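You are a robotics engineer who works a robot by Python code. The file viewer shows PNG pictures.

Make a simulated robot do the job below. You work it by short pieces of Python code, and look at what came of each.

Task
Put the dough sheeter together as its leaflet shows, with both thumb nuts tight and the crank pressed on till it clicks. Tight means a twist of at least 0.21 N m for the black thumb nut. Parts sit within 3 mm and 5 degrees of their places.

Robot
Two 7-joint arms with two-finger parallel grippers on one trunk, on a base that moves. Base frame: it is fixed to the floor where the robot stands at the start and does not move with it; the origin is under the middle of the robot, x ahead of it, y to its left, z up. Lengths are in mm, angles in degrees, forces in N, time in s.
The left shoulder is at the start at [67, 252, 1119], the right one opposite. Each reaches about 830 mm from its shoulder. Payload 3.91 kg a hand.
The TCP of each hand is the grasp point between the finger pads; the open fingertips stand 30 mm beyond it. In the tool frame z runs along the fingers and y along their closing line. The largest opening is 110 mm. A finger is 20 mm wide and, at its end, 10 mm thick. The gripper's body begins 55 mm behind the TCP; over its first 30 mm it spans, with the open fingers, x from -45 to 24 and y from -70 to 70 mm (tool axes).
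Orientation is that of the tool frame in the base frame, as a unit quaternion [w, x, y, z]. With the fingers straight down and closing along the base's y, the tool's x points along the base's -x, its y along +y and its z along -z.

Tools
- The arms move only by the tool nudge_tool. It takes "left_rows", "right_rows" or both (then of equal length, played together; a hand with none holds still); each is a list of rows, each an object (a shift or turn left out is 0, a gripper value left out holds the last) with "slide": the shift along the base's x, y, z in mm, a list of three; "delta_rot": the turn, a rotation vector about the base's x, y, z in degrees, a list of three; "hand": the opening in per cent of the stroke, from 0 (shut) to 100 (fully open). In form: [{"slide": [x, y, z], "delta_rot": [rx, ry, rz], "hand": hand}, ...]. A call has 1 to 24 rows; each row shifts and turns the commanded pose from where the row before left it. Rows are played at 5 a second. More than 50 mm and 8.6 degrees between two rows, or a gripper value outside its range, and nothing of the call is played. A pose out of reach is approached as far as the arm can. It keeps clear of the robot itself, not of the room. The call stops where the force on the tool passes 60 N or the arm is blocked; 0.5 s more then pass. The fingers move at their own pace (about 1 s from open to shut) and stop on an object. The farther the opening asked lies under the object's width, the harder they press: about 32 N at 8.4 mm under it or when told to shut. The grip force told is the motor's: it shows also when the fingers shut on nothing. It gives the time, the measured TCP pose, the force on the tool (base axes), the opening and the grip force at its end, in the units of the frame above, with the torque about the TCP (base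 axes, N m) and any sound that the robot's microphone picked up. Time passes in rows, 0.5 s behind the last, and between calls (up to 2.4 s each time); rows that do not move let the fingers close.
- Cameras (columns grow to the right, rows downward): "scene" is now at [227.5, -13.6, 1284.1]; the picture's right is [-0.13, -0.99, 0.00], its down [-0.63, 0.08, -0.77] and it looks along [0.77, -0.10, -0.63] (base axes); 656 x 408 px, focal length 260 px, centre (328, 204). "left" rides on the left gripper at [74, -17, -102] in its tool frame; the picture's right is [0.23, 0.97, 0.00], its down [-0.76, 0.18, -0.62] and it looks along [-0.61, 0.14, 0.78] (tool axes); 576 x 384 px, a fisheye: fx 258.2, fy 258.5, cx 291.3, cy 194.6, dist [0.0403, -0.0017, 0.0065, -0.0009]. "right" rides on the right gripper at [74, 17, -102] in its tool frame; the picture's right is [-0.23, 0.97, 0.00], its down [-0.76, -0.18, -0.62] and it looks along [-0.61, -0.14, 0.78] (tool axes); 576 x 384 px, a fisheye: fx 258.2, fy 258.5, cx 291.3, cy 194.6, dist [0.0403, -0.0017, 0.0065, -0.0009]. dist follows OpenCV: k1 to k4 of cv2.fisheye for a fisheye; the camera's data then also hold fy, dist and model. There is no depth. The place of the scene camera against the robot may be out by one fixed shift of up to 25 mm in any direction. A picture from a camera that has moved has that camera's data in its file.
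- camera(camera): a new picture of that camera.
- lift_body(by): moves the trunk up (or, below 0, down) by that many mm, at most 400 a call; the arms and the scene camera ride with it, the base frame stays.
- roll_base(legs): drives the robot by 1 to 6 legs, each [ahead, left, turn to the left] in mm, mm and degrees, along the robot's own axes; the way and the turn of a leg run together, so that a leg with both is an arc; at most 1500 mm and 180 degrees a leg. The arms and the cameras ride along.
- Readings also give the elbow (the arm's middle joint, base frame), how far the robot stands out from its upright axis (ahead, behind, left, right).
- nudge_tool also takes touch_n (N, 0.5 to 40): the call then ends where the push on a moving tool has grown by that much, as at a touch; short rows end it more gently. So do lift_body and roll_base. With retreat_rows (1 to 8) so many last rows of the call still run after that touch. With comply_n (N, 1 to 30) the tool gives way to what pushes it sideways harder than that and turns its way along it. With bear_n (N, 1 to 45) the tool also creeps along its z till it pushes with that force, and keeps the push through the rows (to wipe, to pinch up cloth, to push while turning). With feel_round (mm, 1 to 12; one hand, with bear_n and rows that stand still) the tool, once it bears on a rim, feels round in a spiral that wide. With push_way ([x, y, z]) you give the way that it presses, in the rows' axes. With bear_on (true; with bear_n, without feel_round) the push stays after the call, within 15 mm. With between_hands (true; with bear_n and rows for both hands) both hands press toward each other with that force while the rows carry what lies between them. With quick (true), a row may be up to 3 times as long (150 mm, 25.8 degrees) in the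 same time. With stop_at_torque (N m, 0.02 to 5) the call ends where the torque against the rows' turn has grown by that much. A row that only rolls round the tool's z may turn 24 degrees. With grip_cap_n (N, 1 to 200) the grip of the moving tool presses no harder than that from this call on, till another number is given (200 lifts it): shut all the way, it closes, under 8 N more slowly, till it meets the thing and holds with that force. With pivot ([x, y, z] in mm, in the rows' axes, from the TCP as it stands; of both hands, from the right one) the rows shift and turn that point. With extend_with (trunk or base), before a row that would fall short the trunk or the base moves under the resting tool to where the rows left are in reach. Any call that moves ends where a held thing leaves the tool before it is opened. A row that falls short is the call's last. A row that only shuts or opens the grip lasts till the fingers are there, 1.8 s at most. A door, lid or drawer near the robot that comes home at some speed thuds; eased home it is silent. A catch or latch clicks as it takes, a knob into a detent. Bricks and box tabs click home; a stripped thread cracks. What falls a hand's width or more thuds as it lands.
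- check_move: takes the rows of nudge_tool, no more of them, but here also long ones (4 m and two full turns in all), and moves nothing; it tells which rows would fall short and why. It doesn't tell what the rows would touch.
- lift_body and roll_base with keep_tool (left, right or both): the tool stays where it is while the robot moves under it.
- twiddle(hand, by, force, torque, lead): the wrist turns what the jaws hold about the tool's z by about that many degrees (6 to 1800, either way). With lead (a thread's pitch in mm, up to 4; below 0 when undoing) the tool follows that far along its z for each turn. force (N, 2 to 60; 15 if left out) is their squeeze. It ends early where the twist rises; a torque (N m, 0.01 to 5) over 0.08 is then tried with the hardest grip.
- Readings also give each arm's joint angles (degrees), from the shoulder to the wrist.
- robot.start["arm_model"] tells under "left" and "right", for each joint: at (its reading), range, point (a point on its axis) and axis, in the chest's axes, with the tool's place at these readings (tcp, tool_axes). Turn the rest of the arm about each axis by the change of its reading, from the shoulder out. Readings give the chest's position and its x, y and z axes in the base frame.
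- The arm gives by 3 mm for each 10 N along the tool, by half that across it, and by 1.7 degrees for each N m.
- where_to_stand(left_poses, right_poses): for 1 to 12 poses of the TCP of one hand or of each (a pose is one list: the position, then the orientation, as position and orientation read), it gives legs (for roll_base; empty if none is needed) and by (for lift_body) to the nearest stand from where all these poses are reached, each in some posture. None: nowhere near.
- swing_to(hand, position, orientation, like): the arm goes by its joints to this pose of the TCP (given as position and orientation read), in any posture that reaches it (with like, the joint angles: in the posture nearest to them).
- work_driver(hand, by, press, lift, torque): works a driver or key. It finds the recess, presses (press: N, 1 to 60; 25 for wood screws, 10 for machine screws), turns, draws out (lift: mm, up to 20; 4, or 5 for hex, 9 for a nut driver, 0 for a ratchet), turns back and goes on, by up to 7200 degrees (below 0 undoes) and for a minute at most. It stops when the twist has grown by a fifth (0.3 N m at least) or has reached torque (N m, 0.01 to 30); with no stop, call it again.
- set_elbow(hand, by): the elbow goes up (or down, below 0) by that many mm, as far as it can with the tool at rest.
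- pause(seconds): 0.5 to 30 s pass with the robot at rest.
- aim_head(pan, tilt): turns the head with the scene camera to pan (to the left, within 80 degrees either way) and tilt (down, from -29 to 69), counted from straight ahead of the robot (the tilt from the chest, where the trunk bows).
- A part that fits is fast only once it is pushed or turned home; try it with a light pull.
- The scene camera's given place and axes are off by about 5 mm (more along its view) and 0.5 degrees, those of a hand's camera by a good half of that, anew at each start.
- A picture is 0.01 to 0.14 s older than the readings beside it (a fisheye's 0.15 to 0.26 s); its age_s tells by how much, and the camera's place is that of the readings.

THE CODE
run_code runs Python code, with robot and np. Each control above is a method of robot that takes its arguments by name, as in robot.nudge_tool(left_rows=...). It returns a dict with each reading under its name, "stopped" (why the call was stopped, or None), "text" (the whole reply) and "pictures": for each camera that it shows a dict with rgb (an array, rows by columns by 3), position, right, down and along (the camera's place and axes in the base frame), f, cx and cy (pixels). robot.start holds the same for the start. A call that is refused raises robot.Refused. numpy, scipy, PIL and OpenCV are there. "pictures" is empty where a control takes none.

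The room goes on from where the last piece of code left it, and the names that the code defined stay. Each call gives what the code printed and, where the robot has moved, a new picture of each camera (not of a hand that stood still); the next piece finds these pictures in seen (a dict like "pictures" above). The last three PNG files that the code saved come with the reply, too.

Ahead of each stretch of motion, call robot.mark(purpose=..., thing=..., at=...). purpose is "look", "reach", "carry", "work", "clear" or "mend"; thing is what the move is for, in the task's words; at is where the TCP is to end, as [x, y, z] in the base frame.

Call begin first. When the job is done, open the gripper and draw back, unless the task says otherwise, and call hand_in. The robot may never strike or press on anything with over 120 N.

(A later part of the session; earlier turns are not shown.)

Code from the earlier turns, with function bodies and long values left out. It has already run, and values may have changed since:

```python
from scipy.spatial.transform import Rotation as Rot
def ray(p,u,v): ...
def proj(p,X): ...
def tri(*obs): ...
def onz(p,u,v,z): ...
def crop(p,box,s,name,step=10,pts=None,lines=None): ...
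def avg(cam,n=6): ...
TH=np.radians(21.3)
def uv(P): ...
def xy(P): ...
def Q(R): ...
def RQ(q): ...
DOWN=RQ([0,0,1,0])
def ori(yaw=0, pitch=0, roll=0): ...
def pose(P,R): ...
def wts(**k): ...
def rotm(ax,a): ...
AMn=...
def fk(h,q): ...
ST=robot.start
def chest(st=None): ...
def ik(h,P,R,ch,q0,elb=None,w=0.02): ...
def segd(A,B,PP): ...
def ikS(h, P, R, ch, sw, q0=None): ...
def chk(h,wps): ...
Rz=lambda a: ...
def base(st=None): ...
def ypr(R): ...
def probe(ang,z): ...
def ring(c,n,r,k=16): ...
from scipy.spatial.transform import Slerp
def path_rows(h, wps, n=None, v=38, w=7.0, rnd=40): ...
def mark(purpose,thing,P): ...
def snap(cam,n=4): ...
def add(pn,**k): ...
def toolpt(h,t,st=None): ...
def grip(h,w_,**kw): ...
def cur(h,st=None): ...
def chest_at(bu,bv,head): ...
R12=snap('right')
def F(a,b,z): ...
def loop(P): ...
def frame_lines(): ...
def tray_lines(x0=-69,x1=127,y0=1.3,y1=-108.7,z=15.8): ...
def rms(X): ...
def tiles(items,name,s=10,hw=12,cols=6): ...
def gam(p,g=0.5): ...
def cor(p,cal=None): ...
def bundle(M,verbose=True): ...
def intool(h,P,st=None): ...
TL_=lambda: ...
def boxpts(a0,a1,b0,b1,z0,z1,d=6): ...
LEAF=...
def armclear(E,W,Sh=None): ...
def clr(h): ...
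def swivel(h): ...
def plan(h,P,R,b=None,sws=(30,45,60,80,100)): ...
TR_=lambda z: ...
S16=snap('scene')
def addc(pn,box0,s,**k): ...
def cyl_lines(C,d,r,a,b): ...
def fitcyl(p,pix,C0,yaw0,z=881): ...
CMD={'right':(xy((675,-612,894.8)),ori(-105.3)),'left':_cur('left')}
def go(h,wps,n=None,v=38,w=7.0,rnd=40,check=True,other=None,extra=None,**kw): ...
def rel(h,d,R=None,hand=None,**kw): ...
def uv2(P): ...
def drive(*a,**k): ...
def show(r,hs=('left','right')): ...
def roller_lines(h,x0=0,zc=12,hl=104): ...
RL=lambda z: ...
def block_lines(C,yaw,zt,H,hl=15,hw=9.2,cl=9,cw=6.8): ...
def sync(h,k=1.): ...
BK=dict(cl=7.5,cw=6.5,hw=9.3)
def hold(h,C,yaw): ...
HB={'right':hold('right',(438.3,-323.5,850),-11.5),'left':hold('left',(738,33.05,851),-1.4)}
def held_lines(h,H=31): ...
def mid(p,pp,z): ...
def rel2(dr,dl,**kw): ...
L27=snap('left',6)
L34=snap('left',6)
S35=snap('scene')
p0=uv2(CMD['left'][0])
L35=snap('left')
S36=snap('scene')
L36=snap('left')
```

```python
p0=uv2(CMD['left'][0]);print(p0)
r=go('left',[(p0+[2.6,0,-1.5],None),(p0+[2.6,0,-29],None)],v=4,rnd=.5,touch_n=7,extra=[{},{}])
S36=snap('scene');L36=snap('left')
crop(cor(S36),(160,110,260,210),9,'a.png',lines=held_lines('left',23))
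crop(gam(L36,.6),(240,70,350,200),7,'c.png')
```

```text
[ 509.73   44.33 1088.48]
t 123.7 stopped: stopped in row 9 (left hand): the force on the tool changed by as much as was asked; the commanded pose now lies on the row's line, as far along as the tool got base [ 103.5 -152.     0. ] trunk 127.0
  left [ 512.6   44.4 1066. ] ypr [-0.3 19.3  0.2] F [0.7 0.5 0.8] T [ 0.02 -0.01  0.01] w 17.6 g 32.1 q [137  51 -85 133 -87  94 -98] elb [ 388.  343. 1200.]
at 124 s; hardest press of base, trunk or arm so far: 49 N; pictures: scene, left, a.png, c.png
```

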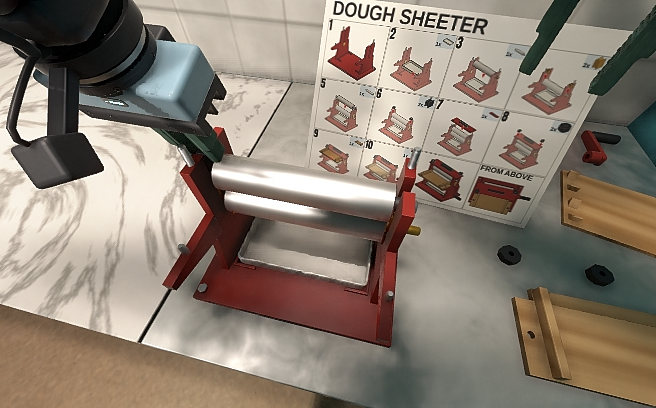

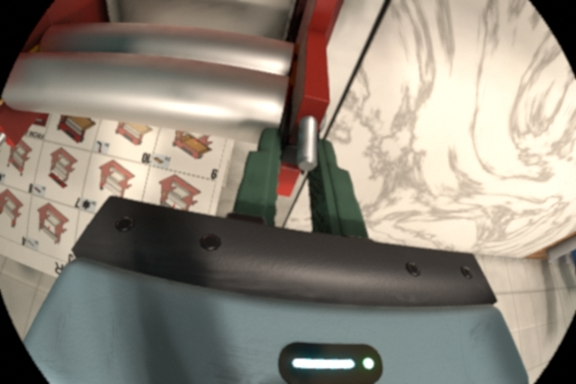

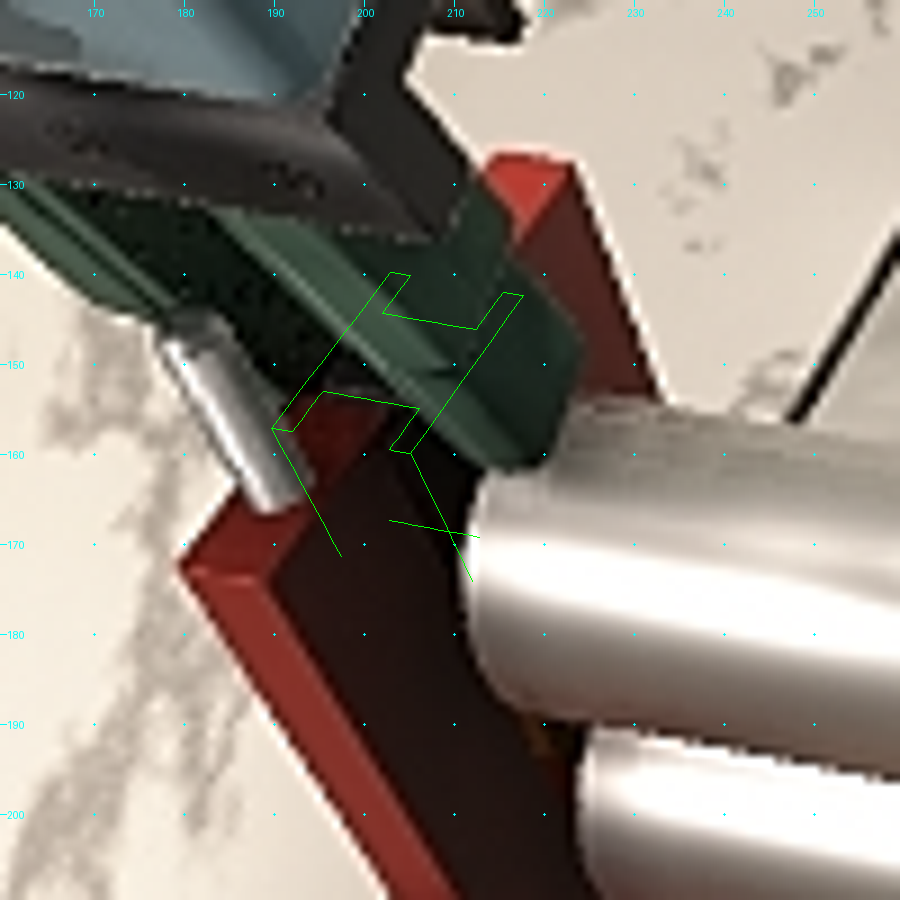

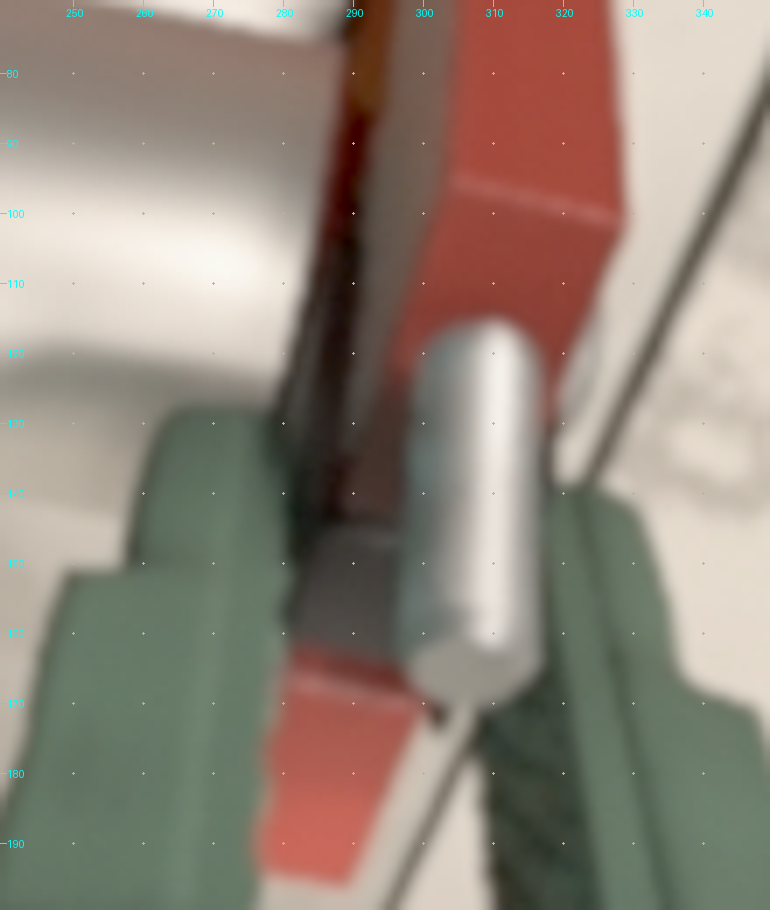

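```python
mark('clear','left black block',(490,180,1160))
grip('left',30)
go('left',[((512,45,1125),None),((490,180,1160),ori(0,10))],rnd=20)
S37=snap('scene')
crop(cor(S37),(170,120,250,200),11,'a.png',lines=block_lines((519.5,45),-.66,1043,23,**BK))
print('black2',uv(onz(cor(R12),290,207.5,873)),[uv(onz(cor(R12),*q,873)) for q in ((287,203),(286.3,213.3),(293.3,203),(292.7,213.5))])
for b in ((200,-180,22),):
    plan('right',(835,-497,895),ori(0),b,sws=(60,80,100));plan('right',(835,-497,1000),ori(0),b,sws=(60,80,100));plan('right',(944,-450,895),ori(-90,0,15),b,sws=(60,80,100));plan('right',(865,-640,880),ori(0),b,sws=(60,80,100))
    for P in ((760,-380,1190),(800,-520,1170),(700,-300,1190),(517,-186,1100)): plan('right',P,ori(0),b,sws=(80,))
```

```text
t 124.2 stopped: None base [ 103.5 -152.     0. ] trunk 127.0
  left [ 512.2   42.2 1066.1] ypr [-0.4 19.1  0.2] F [ 0.2 -0.3 -0.6] T [ 0.01  0.02 -0.04] w 29.6 g 0.0 q [137  51 -85 133 -87  94 -98] elb [ 390.  342. 1204.]
  !! left_mean force: [0.14, 0.56, 0.55]
  !! right_mean force: [-0.22, -0.03, 0.09]
t 126.1 stopped: None base [ 103.5 -152.     0. ] trunk 127.0
  left [ 490.8  181.3 1160.9] ypr [ 0.2 10.  -0.1] F [ 1.4  0.8 -1.1] T [ 0.   -0.02  0.02] w 29.6 g 0.0 q [ 145   68  -77  120  -69  111 -123] elb [ 302.  402. 1196.]
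black2 [ 847.9 -492.   873. ] [array([ 830.2, -496.3,  873. ]), array([ 866.7, -507.1,  873. ]), array([ 834. , -479.6,  873. ]), array([ 871.5, -489.7,  873. ])]
right (835, -497, 895) sw 60 [ 163   67 -159   91  -72   65 -148] d 493 E [ 580. -622. 1206.] {'frame': 342, 'leaf': 25, 'wall': 56} LIMIT [3]
right (835, -497, 895) sw 80 [ 133   77 -115   91  -87   80 -145] d 493 E [ 570. -645. 1139.] {'frame': 343, 'leaf': 25, 'wall': 33} 
right (835, -497, 895) sw 100 [  77   74  -46   91 -100   94 -146] d 493 E [ 564. -644. 1068.] {'frame': 339, 'leaf': 25, 'wall': 34} 
right (835, -497, 1000) sw 60 [ 181   61 -167   90  -63   74 -152] d 495 E [ 559. -616. 1261.] {'frame': 360, 'leaf': 49, 'wall': 62} LIMIT [1, 3]
right (835, -497, 1000) sw 80 [ 165   73 -138   90  -78   88 -147] d 495 E [ 562. -642. 1195.] {'frame': 361, 'leaf': 49, 'wall': 36} 
right (835, -497, 1000) sw 100 [ 112   77  -72   90  -91  102 -145] d 495 E [ 571. -644. 1124.] {'frame': 356, 'leaf': 41, 'wall': 34} 
right (944, -450, 895) sw 60 [ 132   54 -131   53  -49   70  -81] d 600 E [ 649. -545. 1158.] {'frame': 300, 'leaf': 12, 'wall': 133} 
right (944, -450, 895) sw 80 [ 118   58 -101   53  -68   78  -76] d 600 E [ 644. -558. 1121.] {'frame': 304, 'leaf': 19, 'wall': 120} 
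right (944, -450, 895) sw 100 [102  57 -70  53 -87  86 -74] d 600 E [ 641. -557. 1081.] {'frame': 297, 'leaf': 22, 'wall': 121} 
right (865, -640, 880) sw 60 [ 154   72 -154   66  -68   69 -175] d 570 E [ 573. -638. 1170.] {'frame': 380, 'leaf': 129, 'wall': 40} LIMIT [3, 7]
right (865, -640, 880) sw 80 [ 120   79 -104   66  -85   80 -172] d 570 E [ 561. -652. 1122.] {'frame': 386, 'leaf': 134, 'wall': 26} LIMIT [7]
right (865, -640, 880) sw 100 [ 253  104 -221   66 -101   91 -173] d 570 E [ 556. -650. 1070.] {'frame': 379, 'leaf': 134, 'wall': 28} LIMIT [1, 3, 7]
right (760, -380, 1190) sw 80 [ 181   57 -130   95  -59  104 -128] d 478 E [ 557. -596. 1293.] {'frame': 346, 'leaf': 190, 'wall': 82} LIMIT [1]
right (800, -520, 1170) sw 80 [ 194   63 -154   83  -64  103 -153] d 519 E [ 524. -632. 1279.] {'frame': 409, 'leaf': 186, 'wall': 46} LIMIT [1, 3]
right (700, -300, 1190) sw 80 [ 173   54 -115  105  -55  103 -110] d 437 E [ 577. -571. 1296.] {'frame': 295, 'leaf': 203, 'wall': 107} LIMIT [1]
right (517, -186, 1100) sw 80 [146  38 -82 134 -56  92 -60] d 306 E [ 651. -463. 1263.] {'frame': 155, 'leaf': 120, 'wall': 215}
at 126 s; hardest press of base, trunk or arm so far: 49 N; pictures: scene, left, a.png
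```

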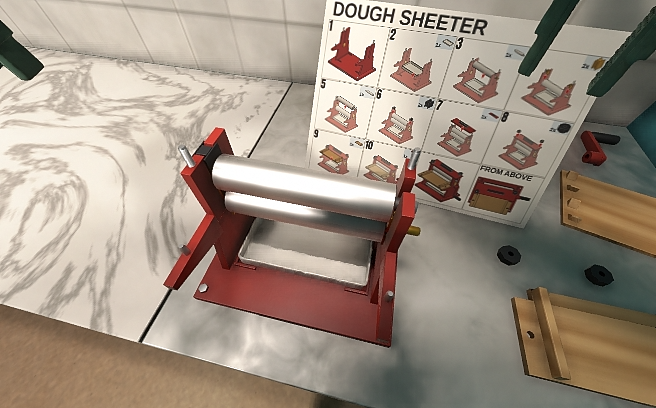

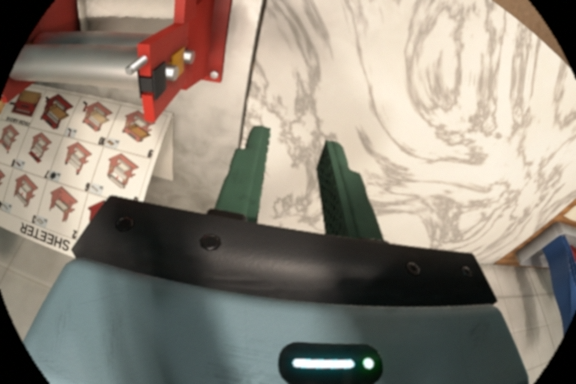

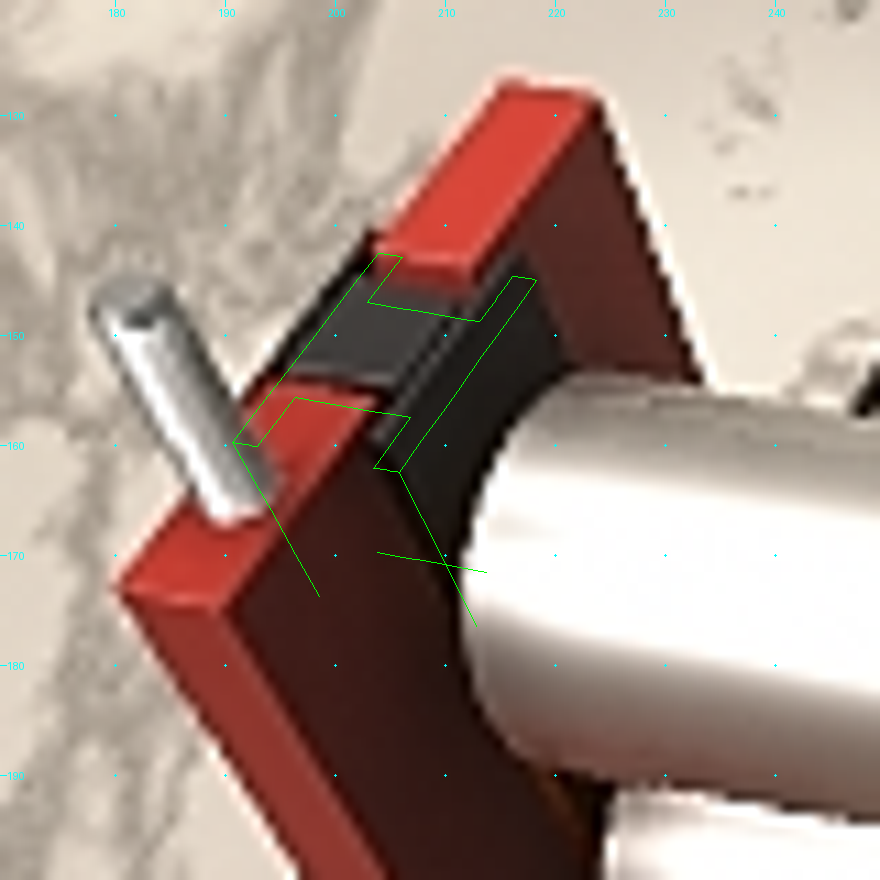

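```python
L37=snap('left',10)
crop(gam(L37,.7),(120,30,210,125),12,'a.png',step=0)
crop(cor(L37),(120,30,210,125),12,'b.png',lines=frame_lines()+RL(1012.5)+RL(965.5)+[l for z0,z1 in ((973,1005),(1020,1046.5)) for l in loop([F(-15,125,z0),F(15,125,z0),F(15,125,z1),F(-15,125,z1)])])
crop(cor(S16),(330,112,365,172),16,'c.png',lines=block_lines((841.3,45.4),2.5,876.5,26,**BK)+block_lines((738.5,33.7),-1.5,882.5,32,**BK))
```

```text
at 126 s; hardest press of base, trunk or arm so far: 49 N; pictures: a.png, b.png, c.png
```

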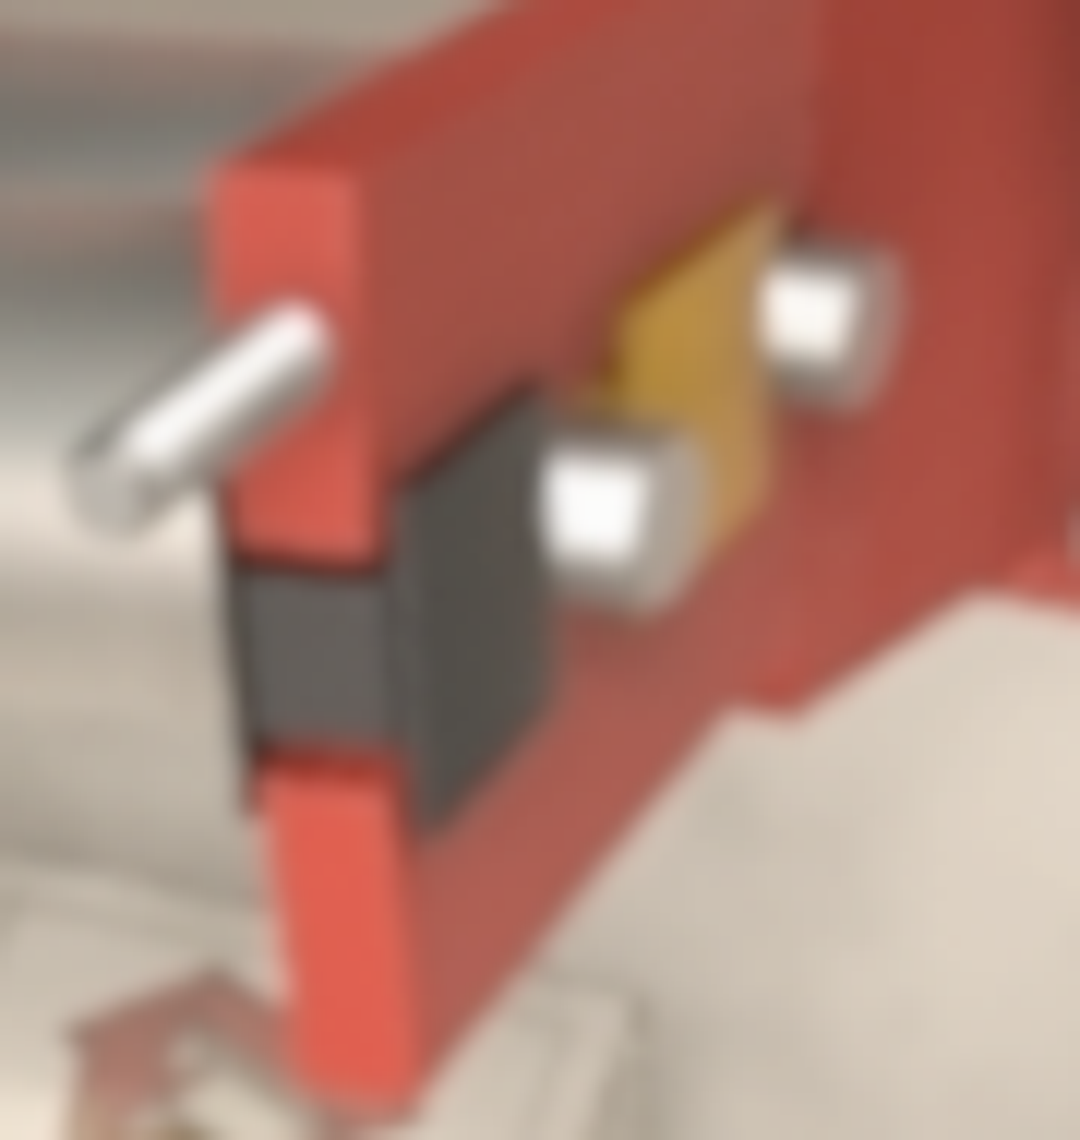

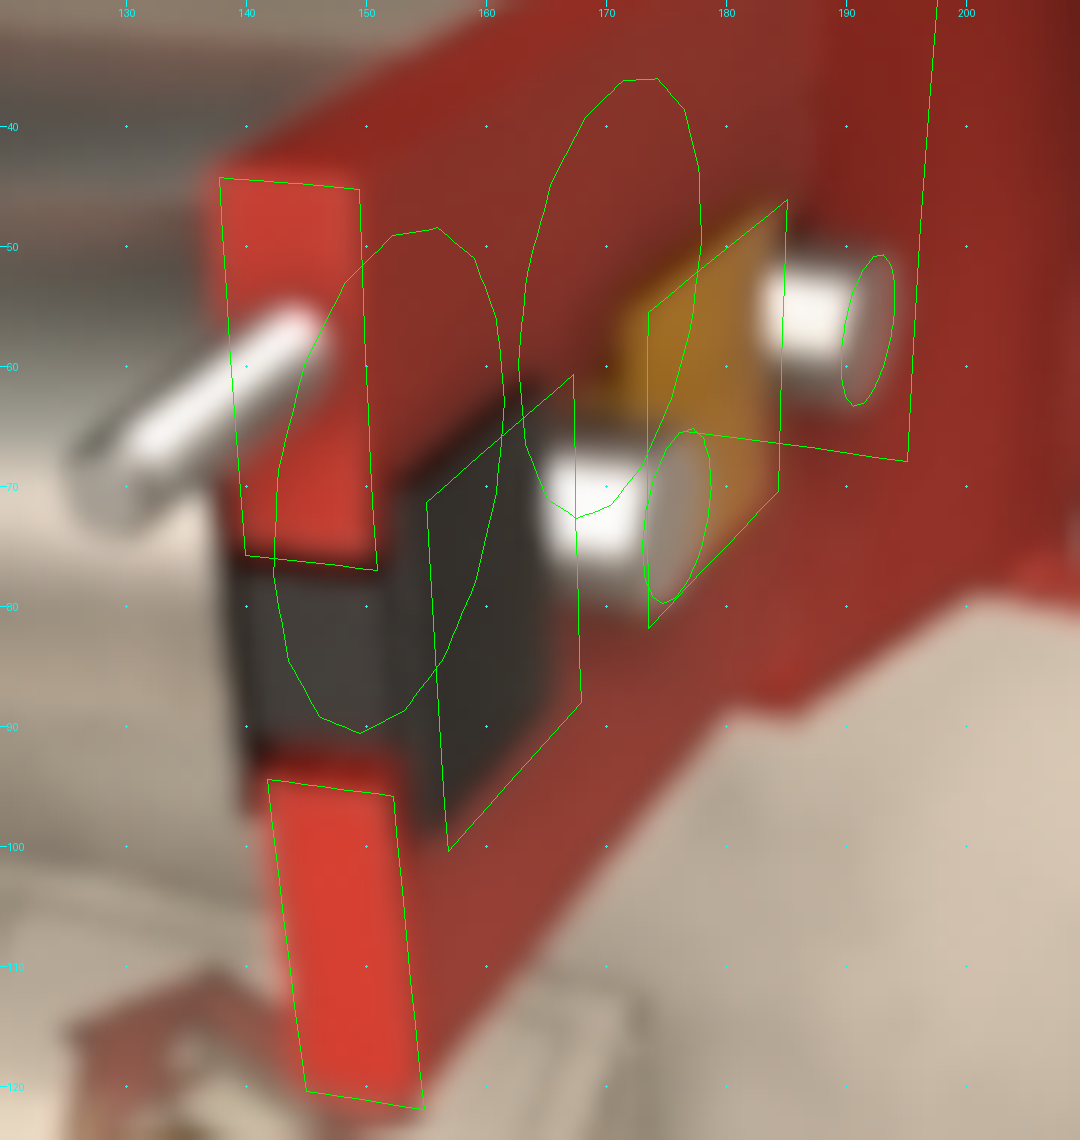

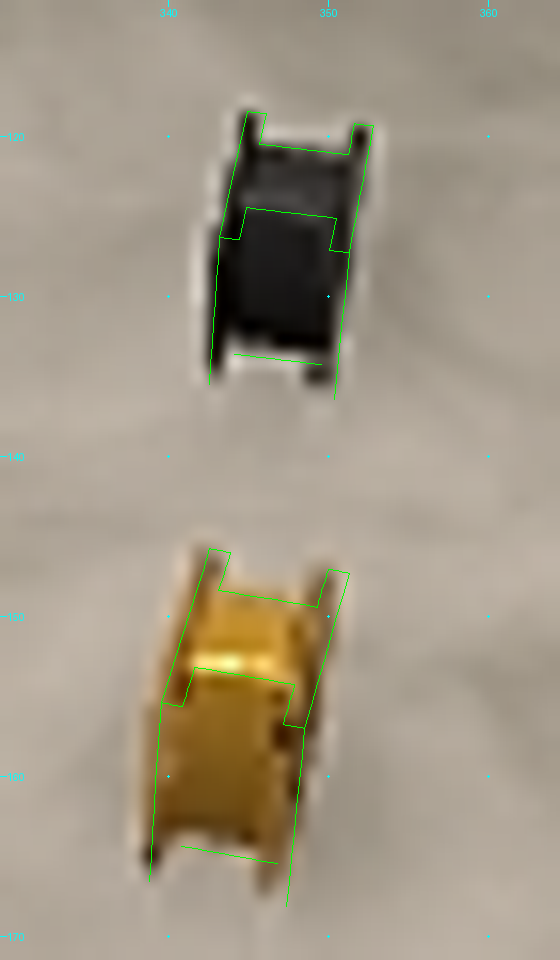

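```python
def oriY(yaw,pitch=0,roll=0): # lean about the hand's own closing line
    return Rot.from_euler('z',TH+np.radians(yaw))*Rot.from_euler('y',-pitch,degrees=True)*Rot.from_euler('x',roll,degrees=True)*DOWN
def hand_pts(h):
    s=1 if h=='right' else -1
    B=[(-24,24,-60,60,-108,-55),(-45,-24,-40,40,-115,-72),(68,102,s*17-15,s*17+15,-135,-92),(30,70,s*10-8,s*10+8,-135,-115),(-36,36,-36,36,-160,-108),(-10,10,-35,35,-55,30)]
    return B
def handclear(h,P,R,PP):
    Rm=(Rot.from_euler('z',-TH)*R).as_matrix();T=(PP-np.array(P))@Rm;best=1e9
    for b in hand_pts(h):
        lo,hi=np.array(b[0::2]),np.array(b[1::2]);best=min(best,np.linalg.norm(np.maximum(np.maximum(lo-T,T-hi),0),axis=1).min())
    return round(best)
def sim(h,start,wps,b=None,sw=85,n=4):
    ch=chest() if b is None else chest_at(*b);P0,R0_=start;q=np.array(ST[h+'_joint angles'])
    for P1,R1 in wps:
        R1=R1 or R0_;sl=Slerp([0,1],Rot.concatenate([R0_,R1]))
        for s in np.linspace(0,1,n+1)[1:]:
            P=np.array(P0)+(np.array(P1)-P0)*s;R=sl(s);q2,d,E,W=ikS(h,xy(P),R,ch,sw,q)
            if q2 is None: print(P.round(),'too far',round(d));continue
            q=q2;bad=[i+1 for i in range(7) if not AMn[h]['rng'][i,0]<=q[i]<=AMn[h]['rng'][i,1]]
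            print(P.round(),q.round().astype(int),round(d),armclear(E,W),'hand-leaf',handclear(h,P,R,LEAF),bad or '')
        P0,R0_=np.array(P1),R1
sim('right',((700,-225,1172),ori(-19)),[((790,-540,1180),oriY(-15,0)),((860,-545,990),oriY(-15,-12)),((864,-496,930),None),((857,-494,896),None)],b=(225,-145,6),sw=88)
```

```text
[ 722. -304. 1174.] [147  40 -89  95 -65 108 -97] 478 {'frame': 284, 'leaf': 176, 'wall': 124} hand-leaf 67 
[ 745. -382. 1176.] [ 152   48  -97   91  -66  108 -111] 491 {'frame': 328, 'leaf': 176, 'wall': 86} hand-leaf 42 
[ 768. -461. 1178.] [ 157   53 -105   84  -68  109 -126] 516 {'frame': 372, 'leaf': 180, 'wall': 63} hand-leaf 31 
[ 790. -540. 1180.] [ 159   54 -111   72  -72  109 -143] 553 {'frame': 392, 'leaf': 197, 'wall': 55} hand-leaf 64 
[ 808. -541. 1132.] [ 150   54 -107   70  -74  108 -144] 559 {'frame': 380, 'leaf': 157, 'wall': 57} hand-leaf 59 
[ 825. -542. 1085.] [ 141   53 -103   66  -76  106 -146] 570 {'frame': 365, 'leaf': 120, 'wall': 65} hand-leaf 56 
[ 842. -544. 1038.] [ 133   50  -99   59  -79  105 -149] 586 {'frame': 346, 'leaf': 89, 'wall': 78} hand-leaf 51 
[ 860. -545.  990.] [ 125   46  -95   50  -81  104 -154] 606 {'frame': 320, 'leaf': 63, 'wall': 100} hand-leaf 46 
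[ 861. -533.  975.] [ 123   46  -94   51  -81  103 -152] 603 {'frame': 317, 'leaf': 51, 'wall': 101} hand-leaf 36 
[ 862. -520.  960.] [ 122   45  -94   53  -81  101 -151] 600 {'frame': 314, 'leaf': 39, 'wall': 104} hand-leaf 28 
[ 863. -508.  945.] [ 120   44  -93   54  -82  100 -149] 598 {'frame': 310, 'leaf': 27, 'wall': 107} hand-leaf 27 
[ 864. -496.  930.] [ 118   44  -92   55  -82   98 -148] 596 {'frame': 306, 'leaf': 17, 'wall': 111} hand-leaf 32 
[ 862. -496.  922.] [ 117   44  -92   55  -83   98 -147] 595 {'frame': 307, 'leaf': 17, 'wall': 109} hand-leaf 35 
[ 860. -495.  913.] [ 116   44  -92   56  -83   97 -147] 593 {'frame': 307, 'leaf': 18, 'wall': 107} hand-leaf 37 
[ 859. -494.  904.] [ 115   45  -91   57  -83   96 -147] 592 {'frame': 308, 'leaf': 19, 'wall': 106} hand-leaf 40 
[ 857. -494.  896.] [ 114   45  -91   57  -84   95 -146] 591 {'frame': 309, 'leaf': 20, 'wall': 105} hand-leaf 43
at 126 s; hardest press of base, trunk or arm so far: 49 N; pictures: none, as the robot has not moved
```

```python
mark('reach','right black block',(857,-494,896))
drive(225,-155,6)
go('right',[((770,-550,1185),oriY(-15,0)),((855,-550,1020),oriY(-15,-12)),((864,-520,965),None)],rnd=60)
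R38=snap('right');print(clr('right'),swivel('right'))
crop(cor(R38),(230,40,420,200),7,'a.png',lines=block_lines((851,-492),-15,875,24.5,**BK))
```

```text
t 128.0 stopped: None base [ 231.9 -152.4    6.3] trunk 126.0
  left [ 576.7  215.3 1161.2] ypr [ 6.4 10.   1. ] F [-0.4  1.7  0. ] T [0.02 0.   0.  ] w 29.6 g 0.1 q [ 145   68  -77  120  -69  111 -123] elb [ 367.  412. 1196.]
  right [ 704.4 -234.1 1172.2] ypr [-19.1   0.4  -0. ] F [-0.3  0.8 -0.5] T [ 0.    0.   -0.01] w 39.4 g 0.1 q [146  30 -86  94 -64 105 -86] elb [ 598. -509. 1270.]
t 131.7 stopped: None base [ 232.1 -152.4    6.3] trunk 126.0
  right [ 864.  -519.   963.6] ypr [-14.5 -11.7   3. ] F [ 0.8 -0.1 -0.3] T [ 0.01 -0.01 -0.02] w 39.4 g 0.0 q [ 125   45 -100   54  -77   99 -150] elb [ 598. -582. 1154.]
{'frame': 324, 'leaf': 43, 'wall': 96} 83
at 132 s; hardest press of base, trunk or arm so far: 49 N; pictures: scene, right, left, a.png
```

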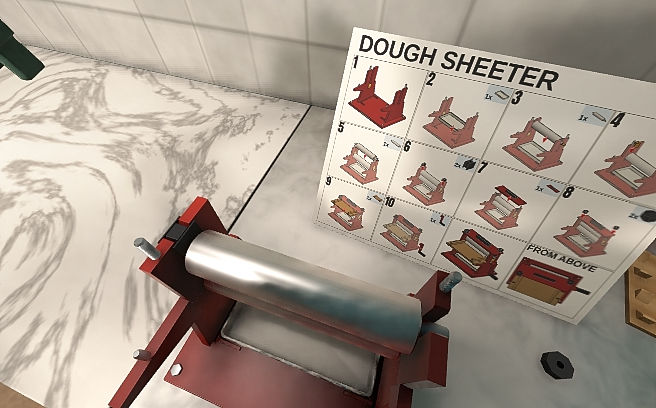

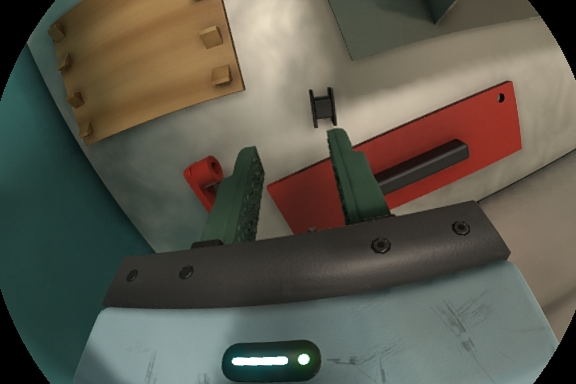

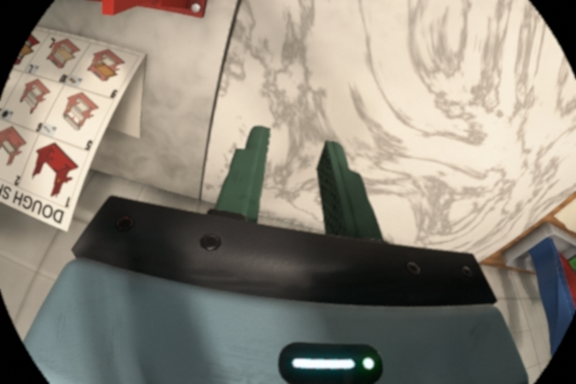

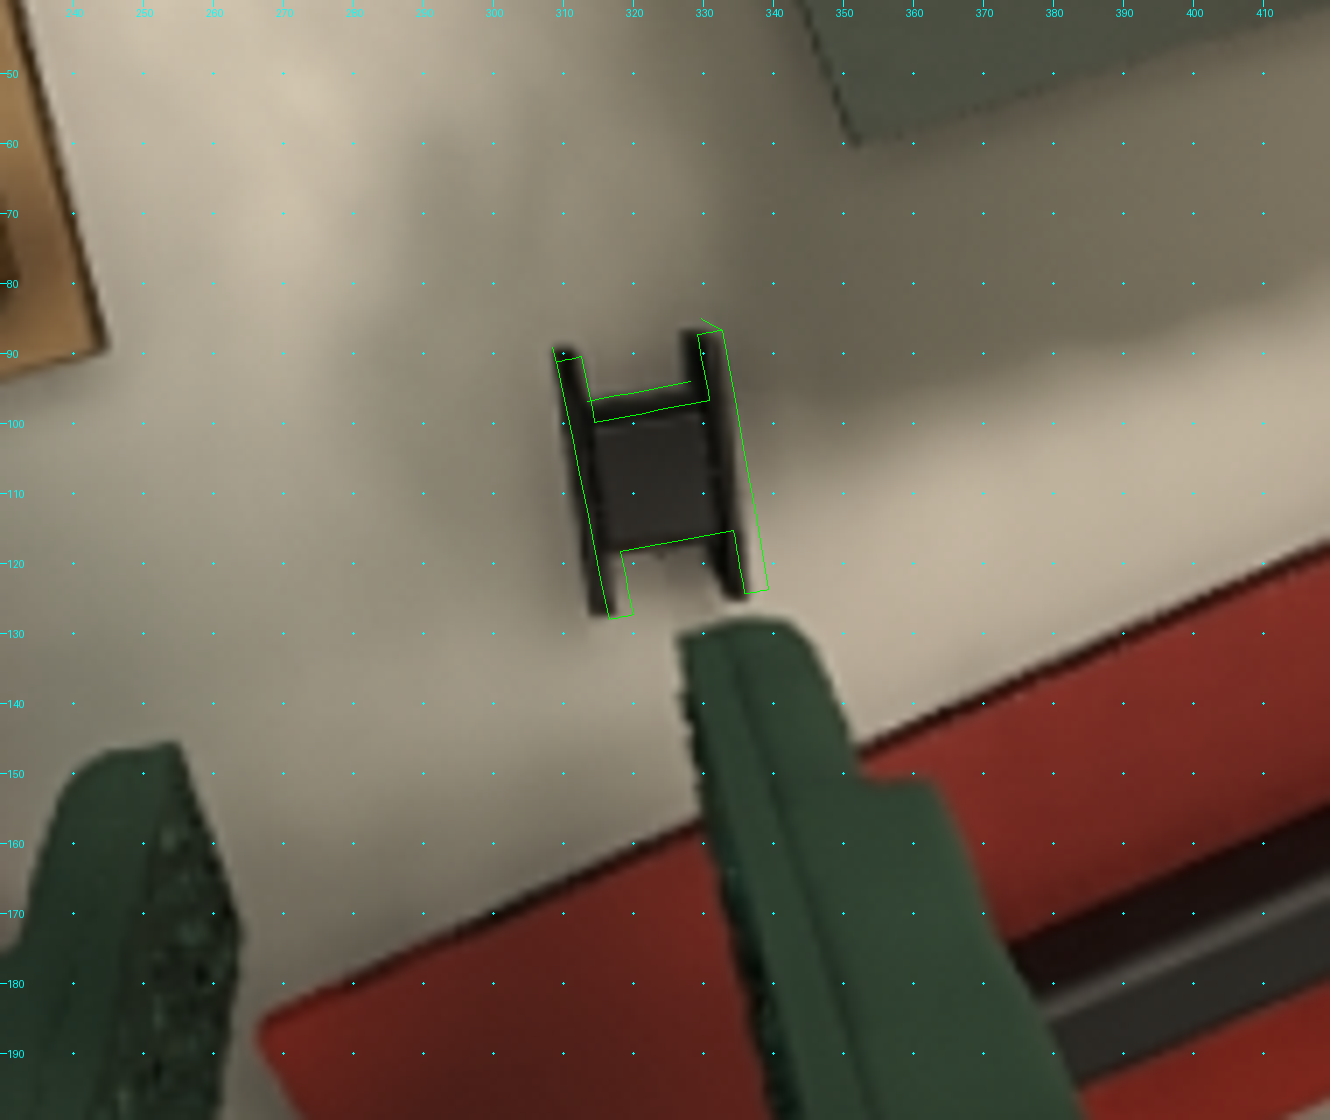

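```python
pp=[uv2(onz(cor(R38),*q,875)) for q in [(310.2,90),(315.3,127.4),(331,86.5),(335,125.2)]]
C2=np.mean(pp,0);d_=(pp[1]-pp[0])+(pp[3]-pp[2]);yw2=np.degrees(np.arctan2(d_[1],d_[0]));print(C2,yw2)
fw=np.array([np.cos(np.radians(yw2)),np.sin(np.radians(yw2)),0])
G=np.array([C2[0],C2[1],896.5])+fw*5.2
sync('right',.6)
go('right',[(G+fw*6+[0,0,28],oriY(yw2,-12),32),(G,None)],v=22,rnd=12)
R39=snap('right');print(clr('right'))
crop(cor(R39),(240,80,350,200),8,'a.png',lines=block_lines(C2,yw2,875,24.5,**BK))
crop(cor(R38),(360,70,540,220),7,'b.png')
```

```text
[ 850.4  -493.01  875.  ] -19.14774013172637
t 133.1 stopped: None base [ 232.1 -152.4    6.3] trunk 126.0
  right [ 854.6 -493.9  897. ] ypr [-18.5 -11.5   3.8] F [-0.7 -0.5  0.1] T [ 0.   -0.02 -0.01] w 31.7 g 0.1 q [ 118   46 -100   60  -77   91 -141] elb [ 595. -586. 1123.]
{'frame': 323, 'leaf': 24, 'wall': 92}
at 133 s; hardest press of base, trunk or arm so far: 49 N; pictures: scene, right, a.png, b.png
```

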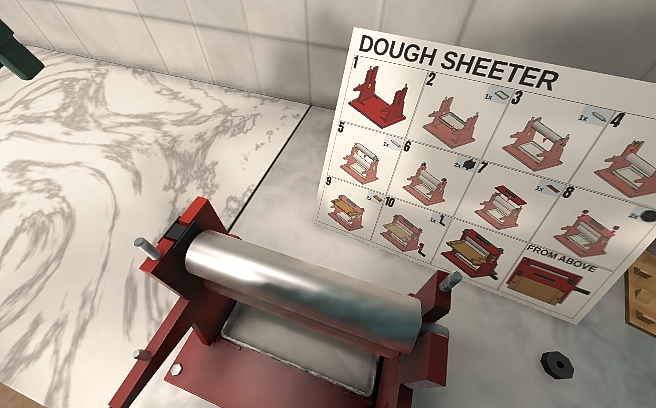

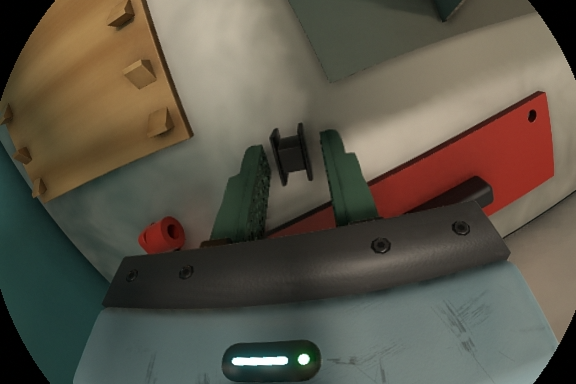

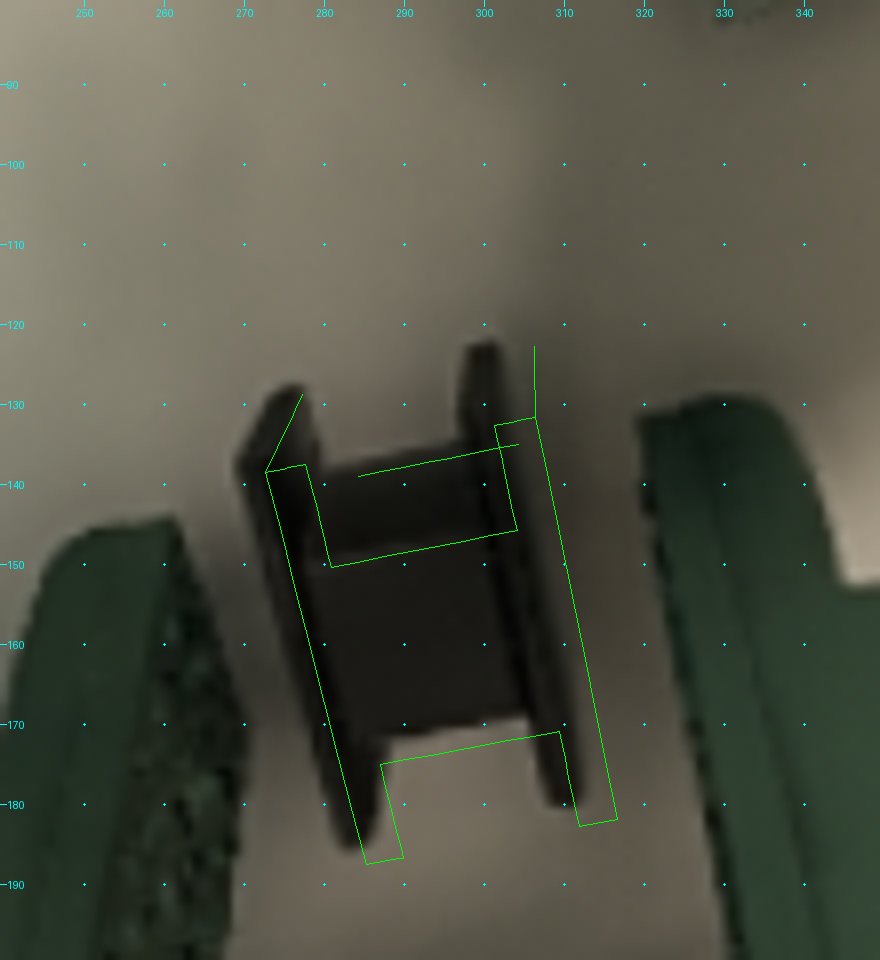

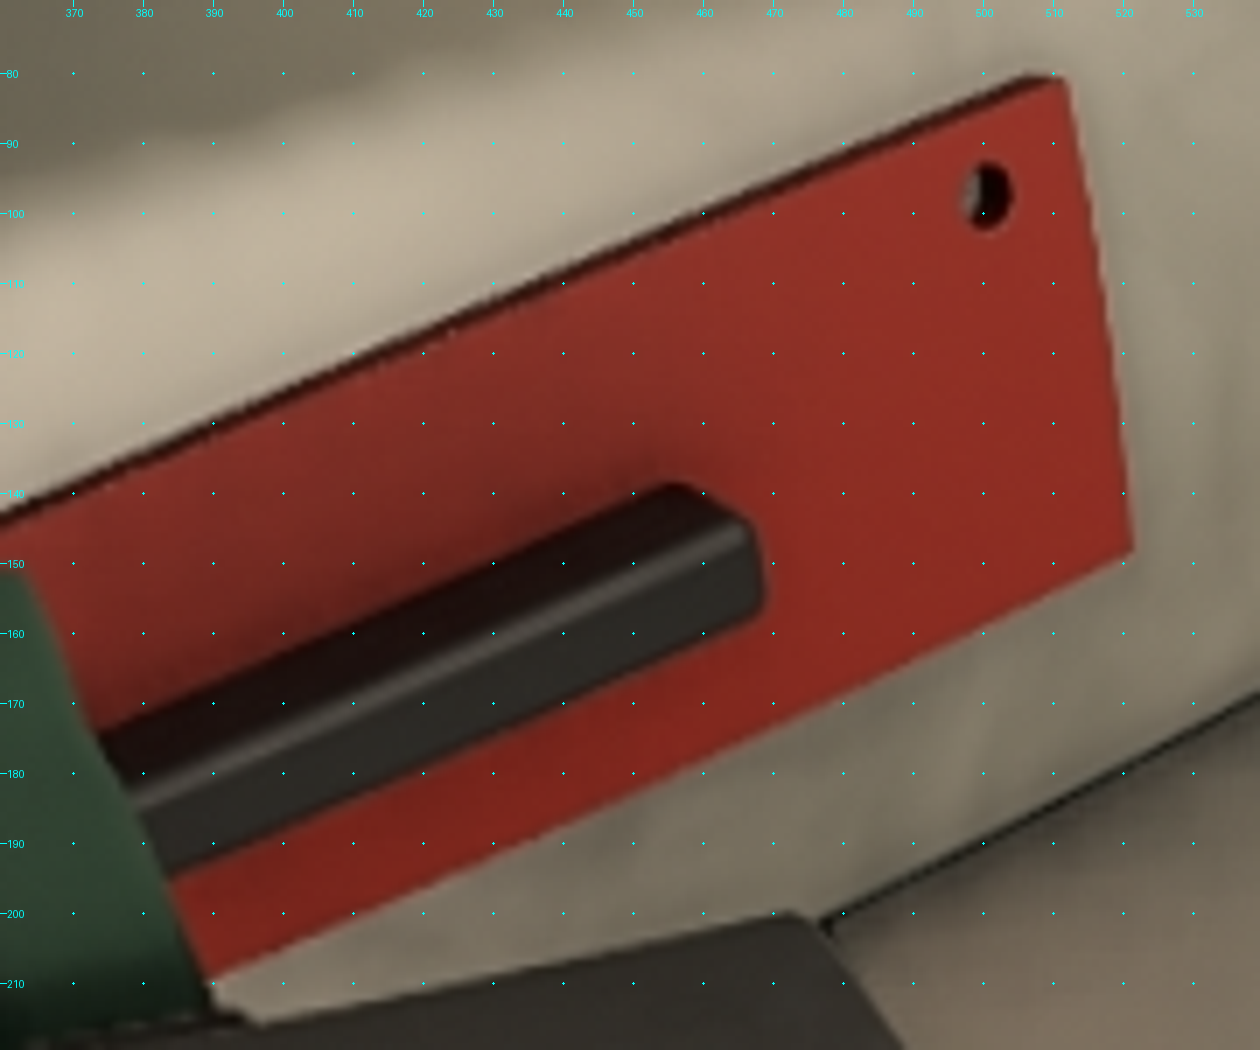

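```python
import inspect
print(BK)
print(CMD)
print(HB)
p=snap('right',3); crop(p,(0,0,576,384),2,'a.png',50)
s=snap('scene',3); crop(s,(0,0,656,408),2,'b.png',50)
```

```text
{'cl': 7.5, 'cw': 6.5, 'hw': 9.3}
{'right': (array([ 976.6 , -150.23,  896.5 ]), Rotation.from_matrix(array([[-0.98, -0.04, -0.21],
                            [-0.04,  1.  , -0.01],
                            [ 0.21, -0.  , -0.98]]))), 'left': (array([ 459.1,  410.1, 1161.2]), Rotation.from_matrix(array([[-0.87, -0.47,  0.15],
                            [-0.46,  0.88,  0.08],
                            [-0.17, -0.  , -0.98]])))}
{'right': (array([ 0.76, -0.14, 50.2 ]), Rotation.from_matrix(array([[-1.,  0.,  0.],
                            [ 0.,  1.,  0.],
                            [-0.,  0., -1.]]))), 'left': (array([ 7.37,  0.2 , 43.08]), Rotation.from_matrix(array([[-0.94, -0.  , -0.33],
                            [ 0.  ,  1.  , -0.01],
                            [ 0.33, -0.01, -0.94]])))}
at 133 s; hardest press of base, trunk or arm so far: 49 N; pictures: a.png, b.png
```

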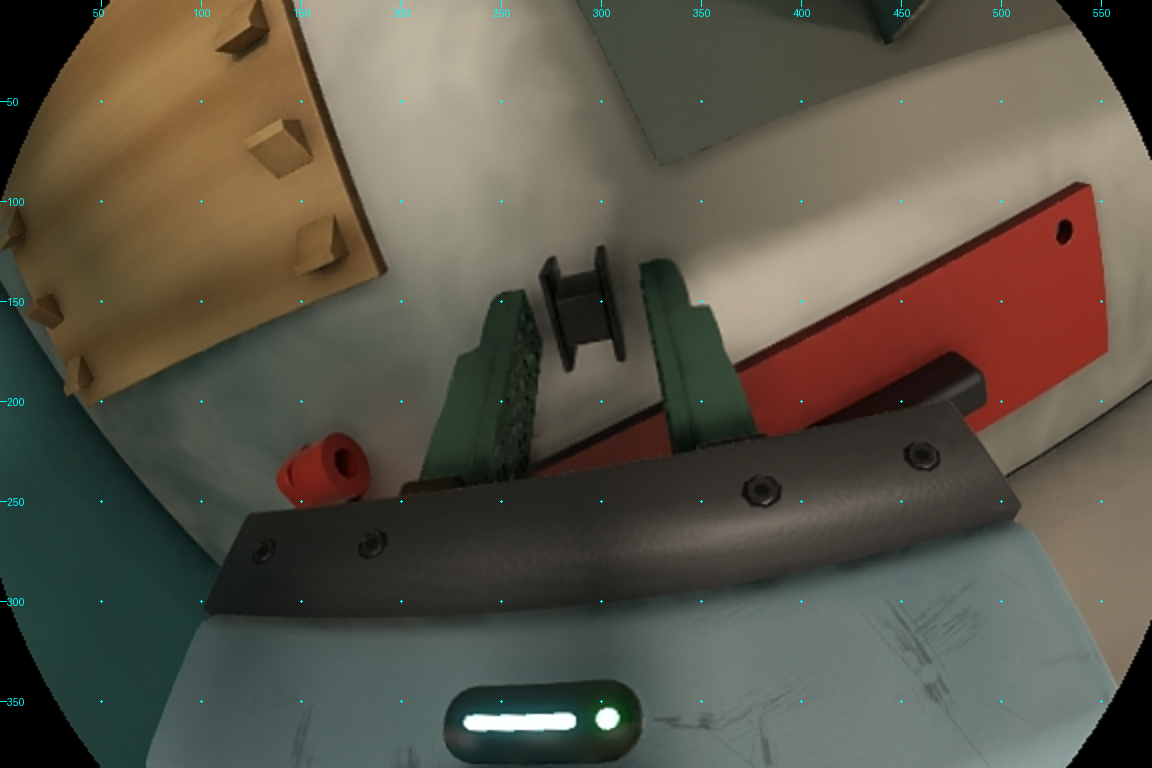

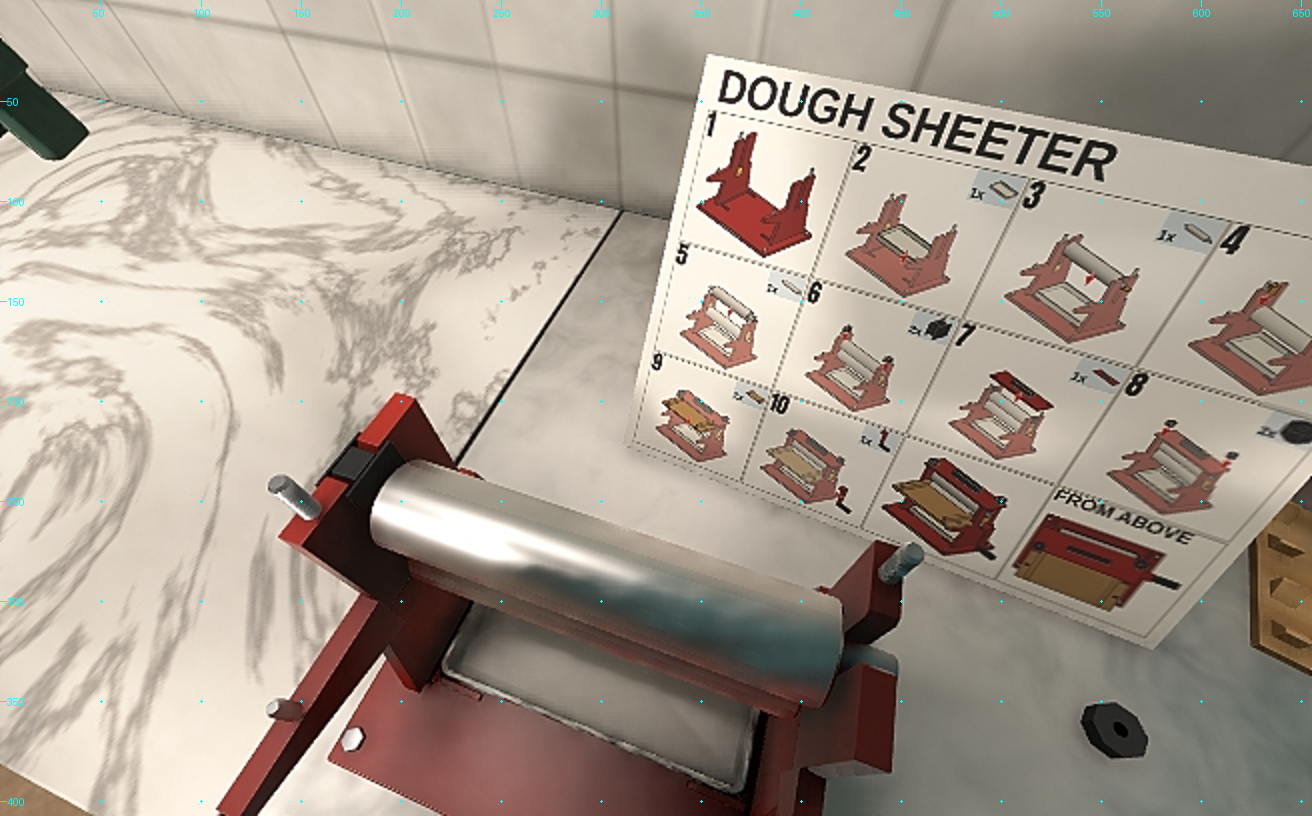

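```python
mark('reach','black block',(854.2,-494.8,896.5))
r=robot.nudge_tool(right_rows=[{'slide':[float(a) for a in (xy((-0.4,-1.2,0)))],'hand':0}]);show(r,('right',))
CMD['right']=(CMD['right'][0]+xy((-0.4,-1.2,0)),CMD['right'][1])
p=snap('right',3);R40=p
HB['right']=hold('right',(848.6,-493.4,850.5),-19.15)
print(HB['right'][0])
crop(p,(230,100,370,210),7,'a.png',10,lines=held_lines('right',24.5))
crop(gam(p,0.6),(230,100,370,210),7,'b.png',10)
```

```text
t 133.9 stopped: None base [ 232.1 -152.4    6.3] trunk 126.0
  right [ 855.7 -494.4  896.7] ypr [-18.5 -11.5   3.8] F [ 1.1 -0.4  0.4] T [-0.01 -0.03  0.  ] w 17.6 g 32.2 q [ 118   46 -100   60  -77   91 -141] elb [ 595. -586. 1123.]
[-2.81 -1.27 46.65]
at 134 s; hardest press of base, trunk or arm so far: 49 N; pictures: scene, right, a.png, b.png
```

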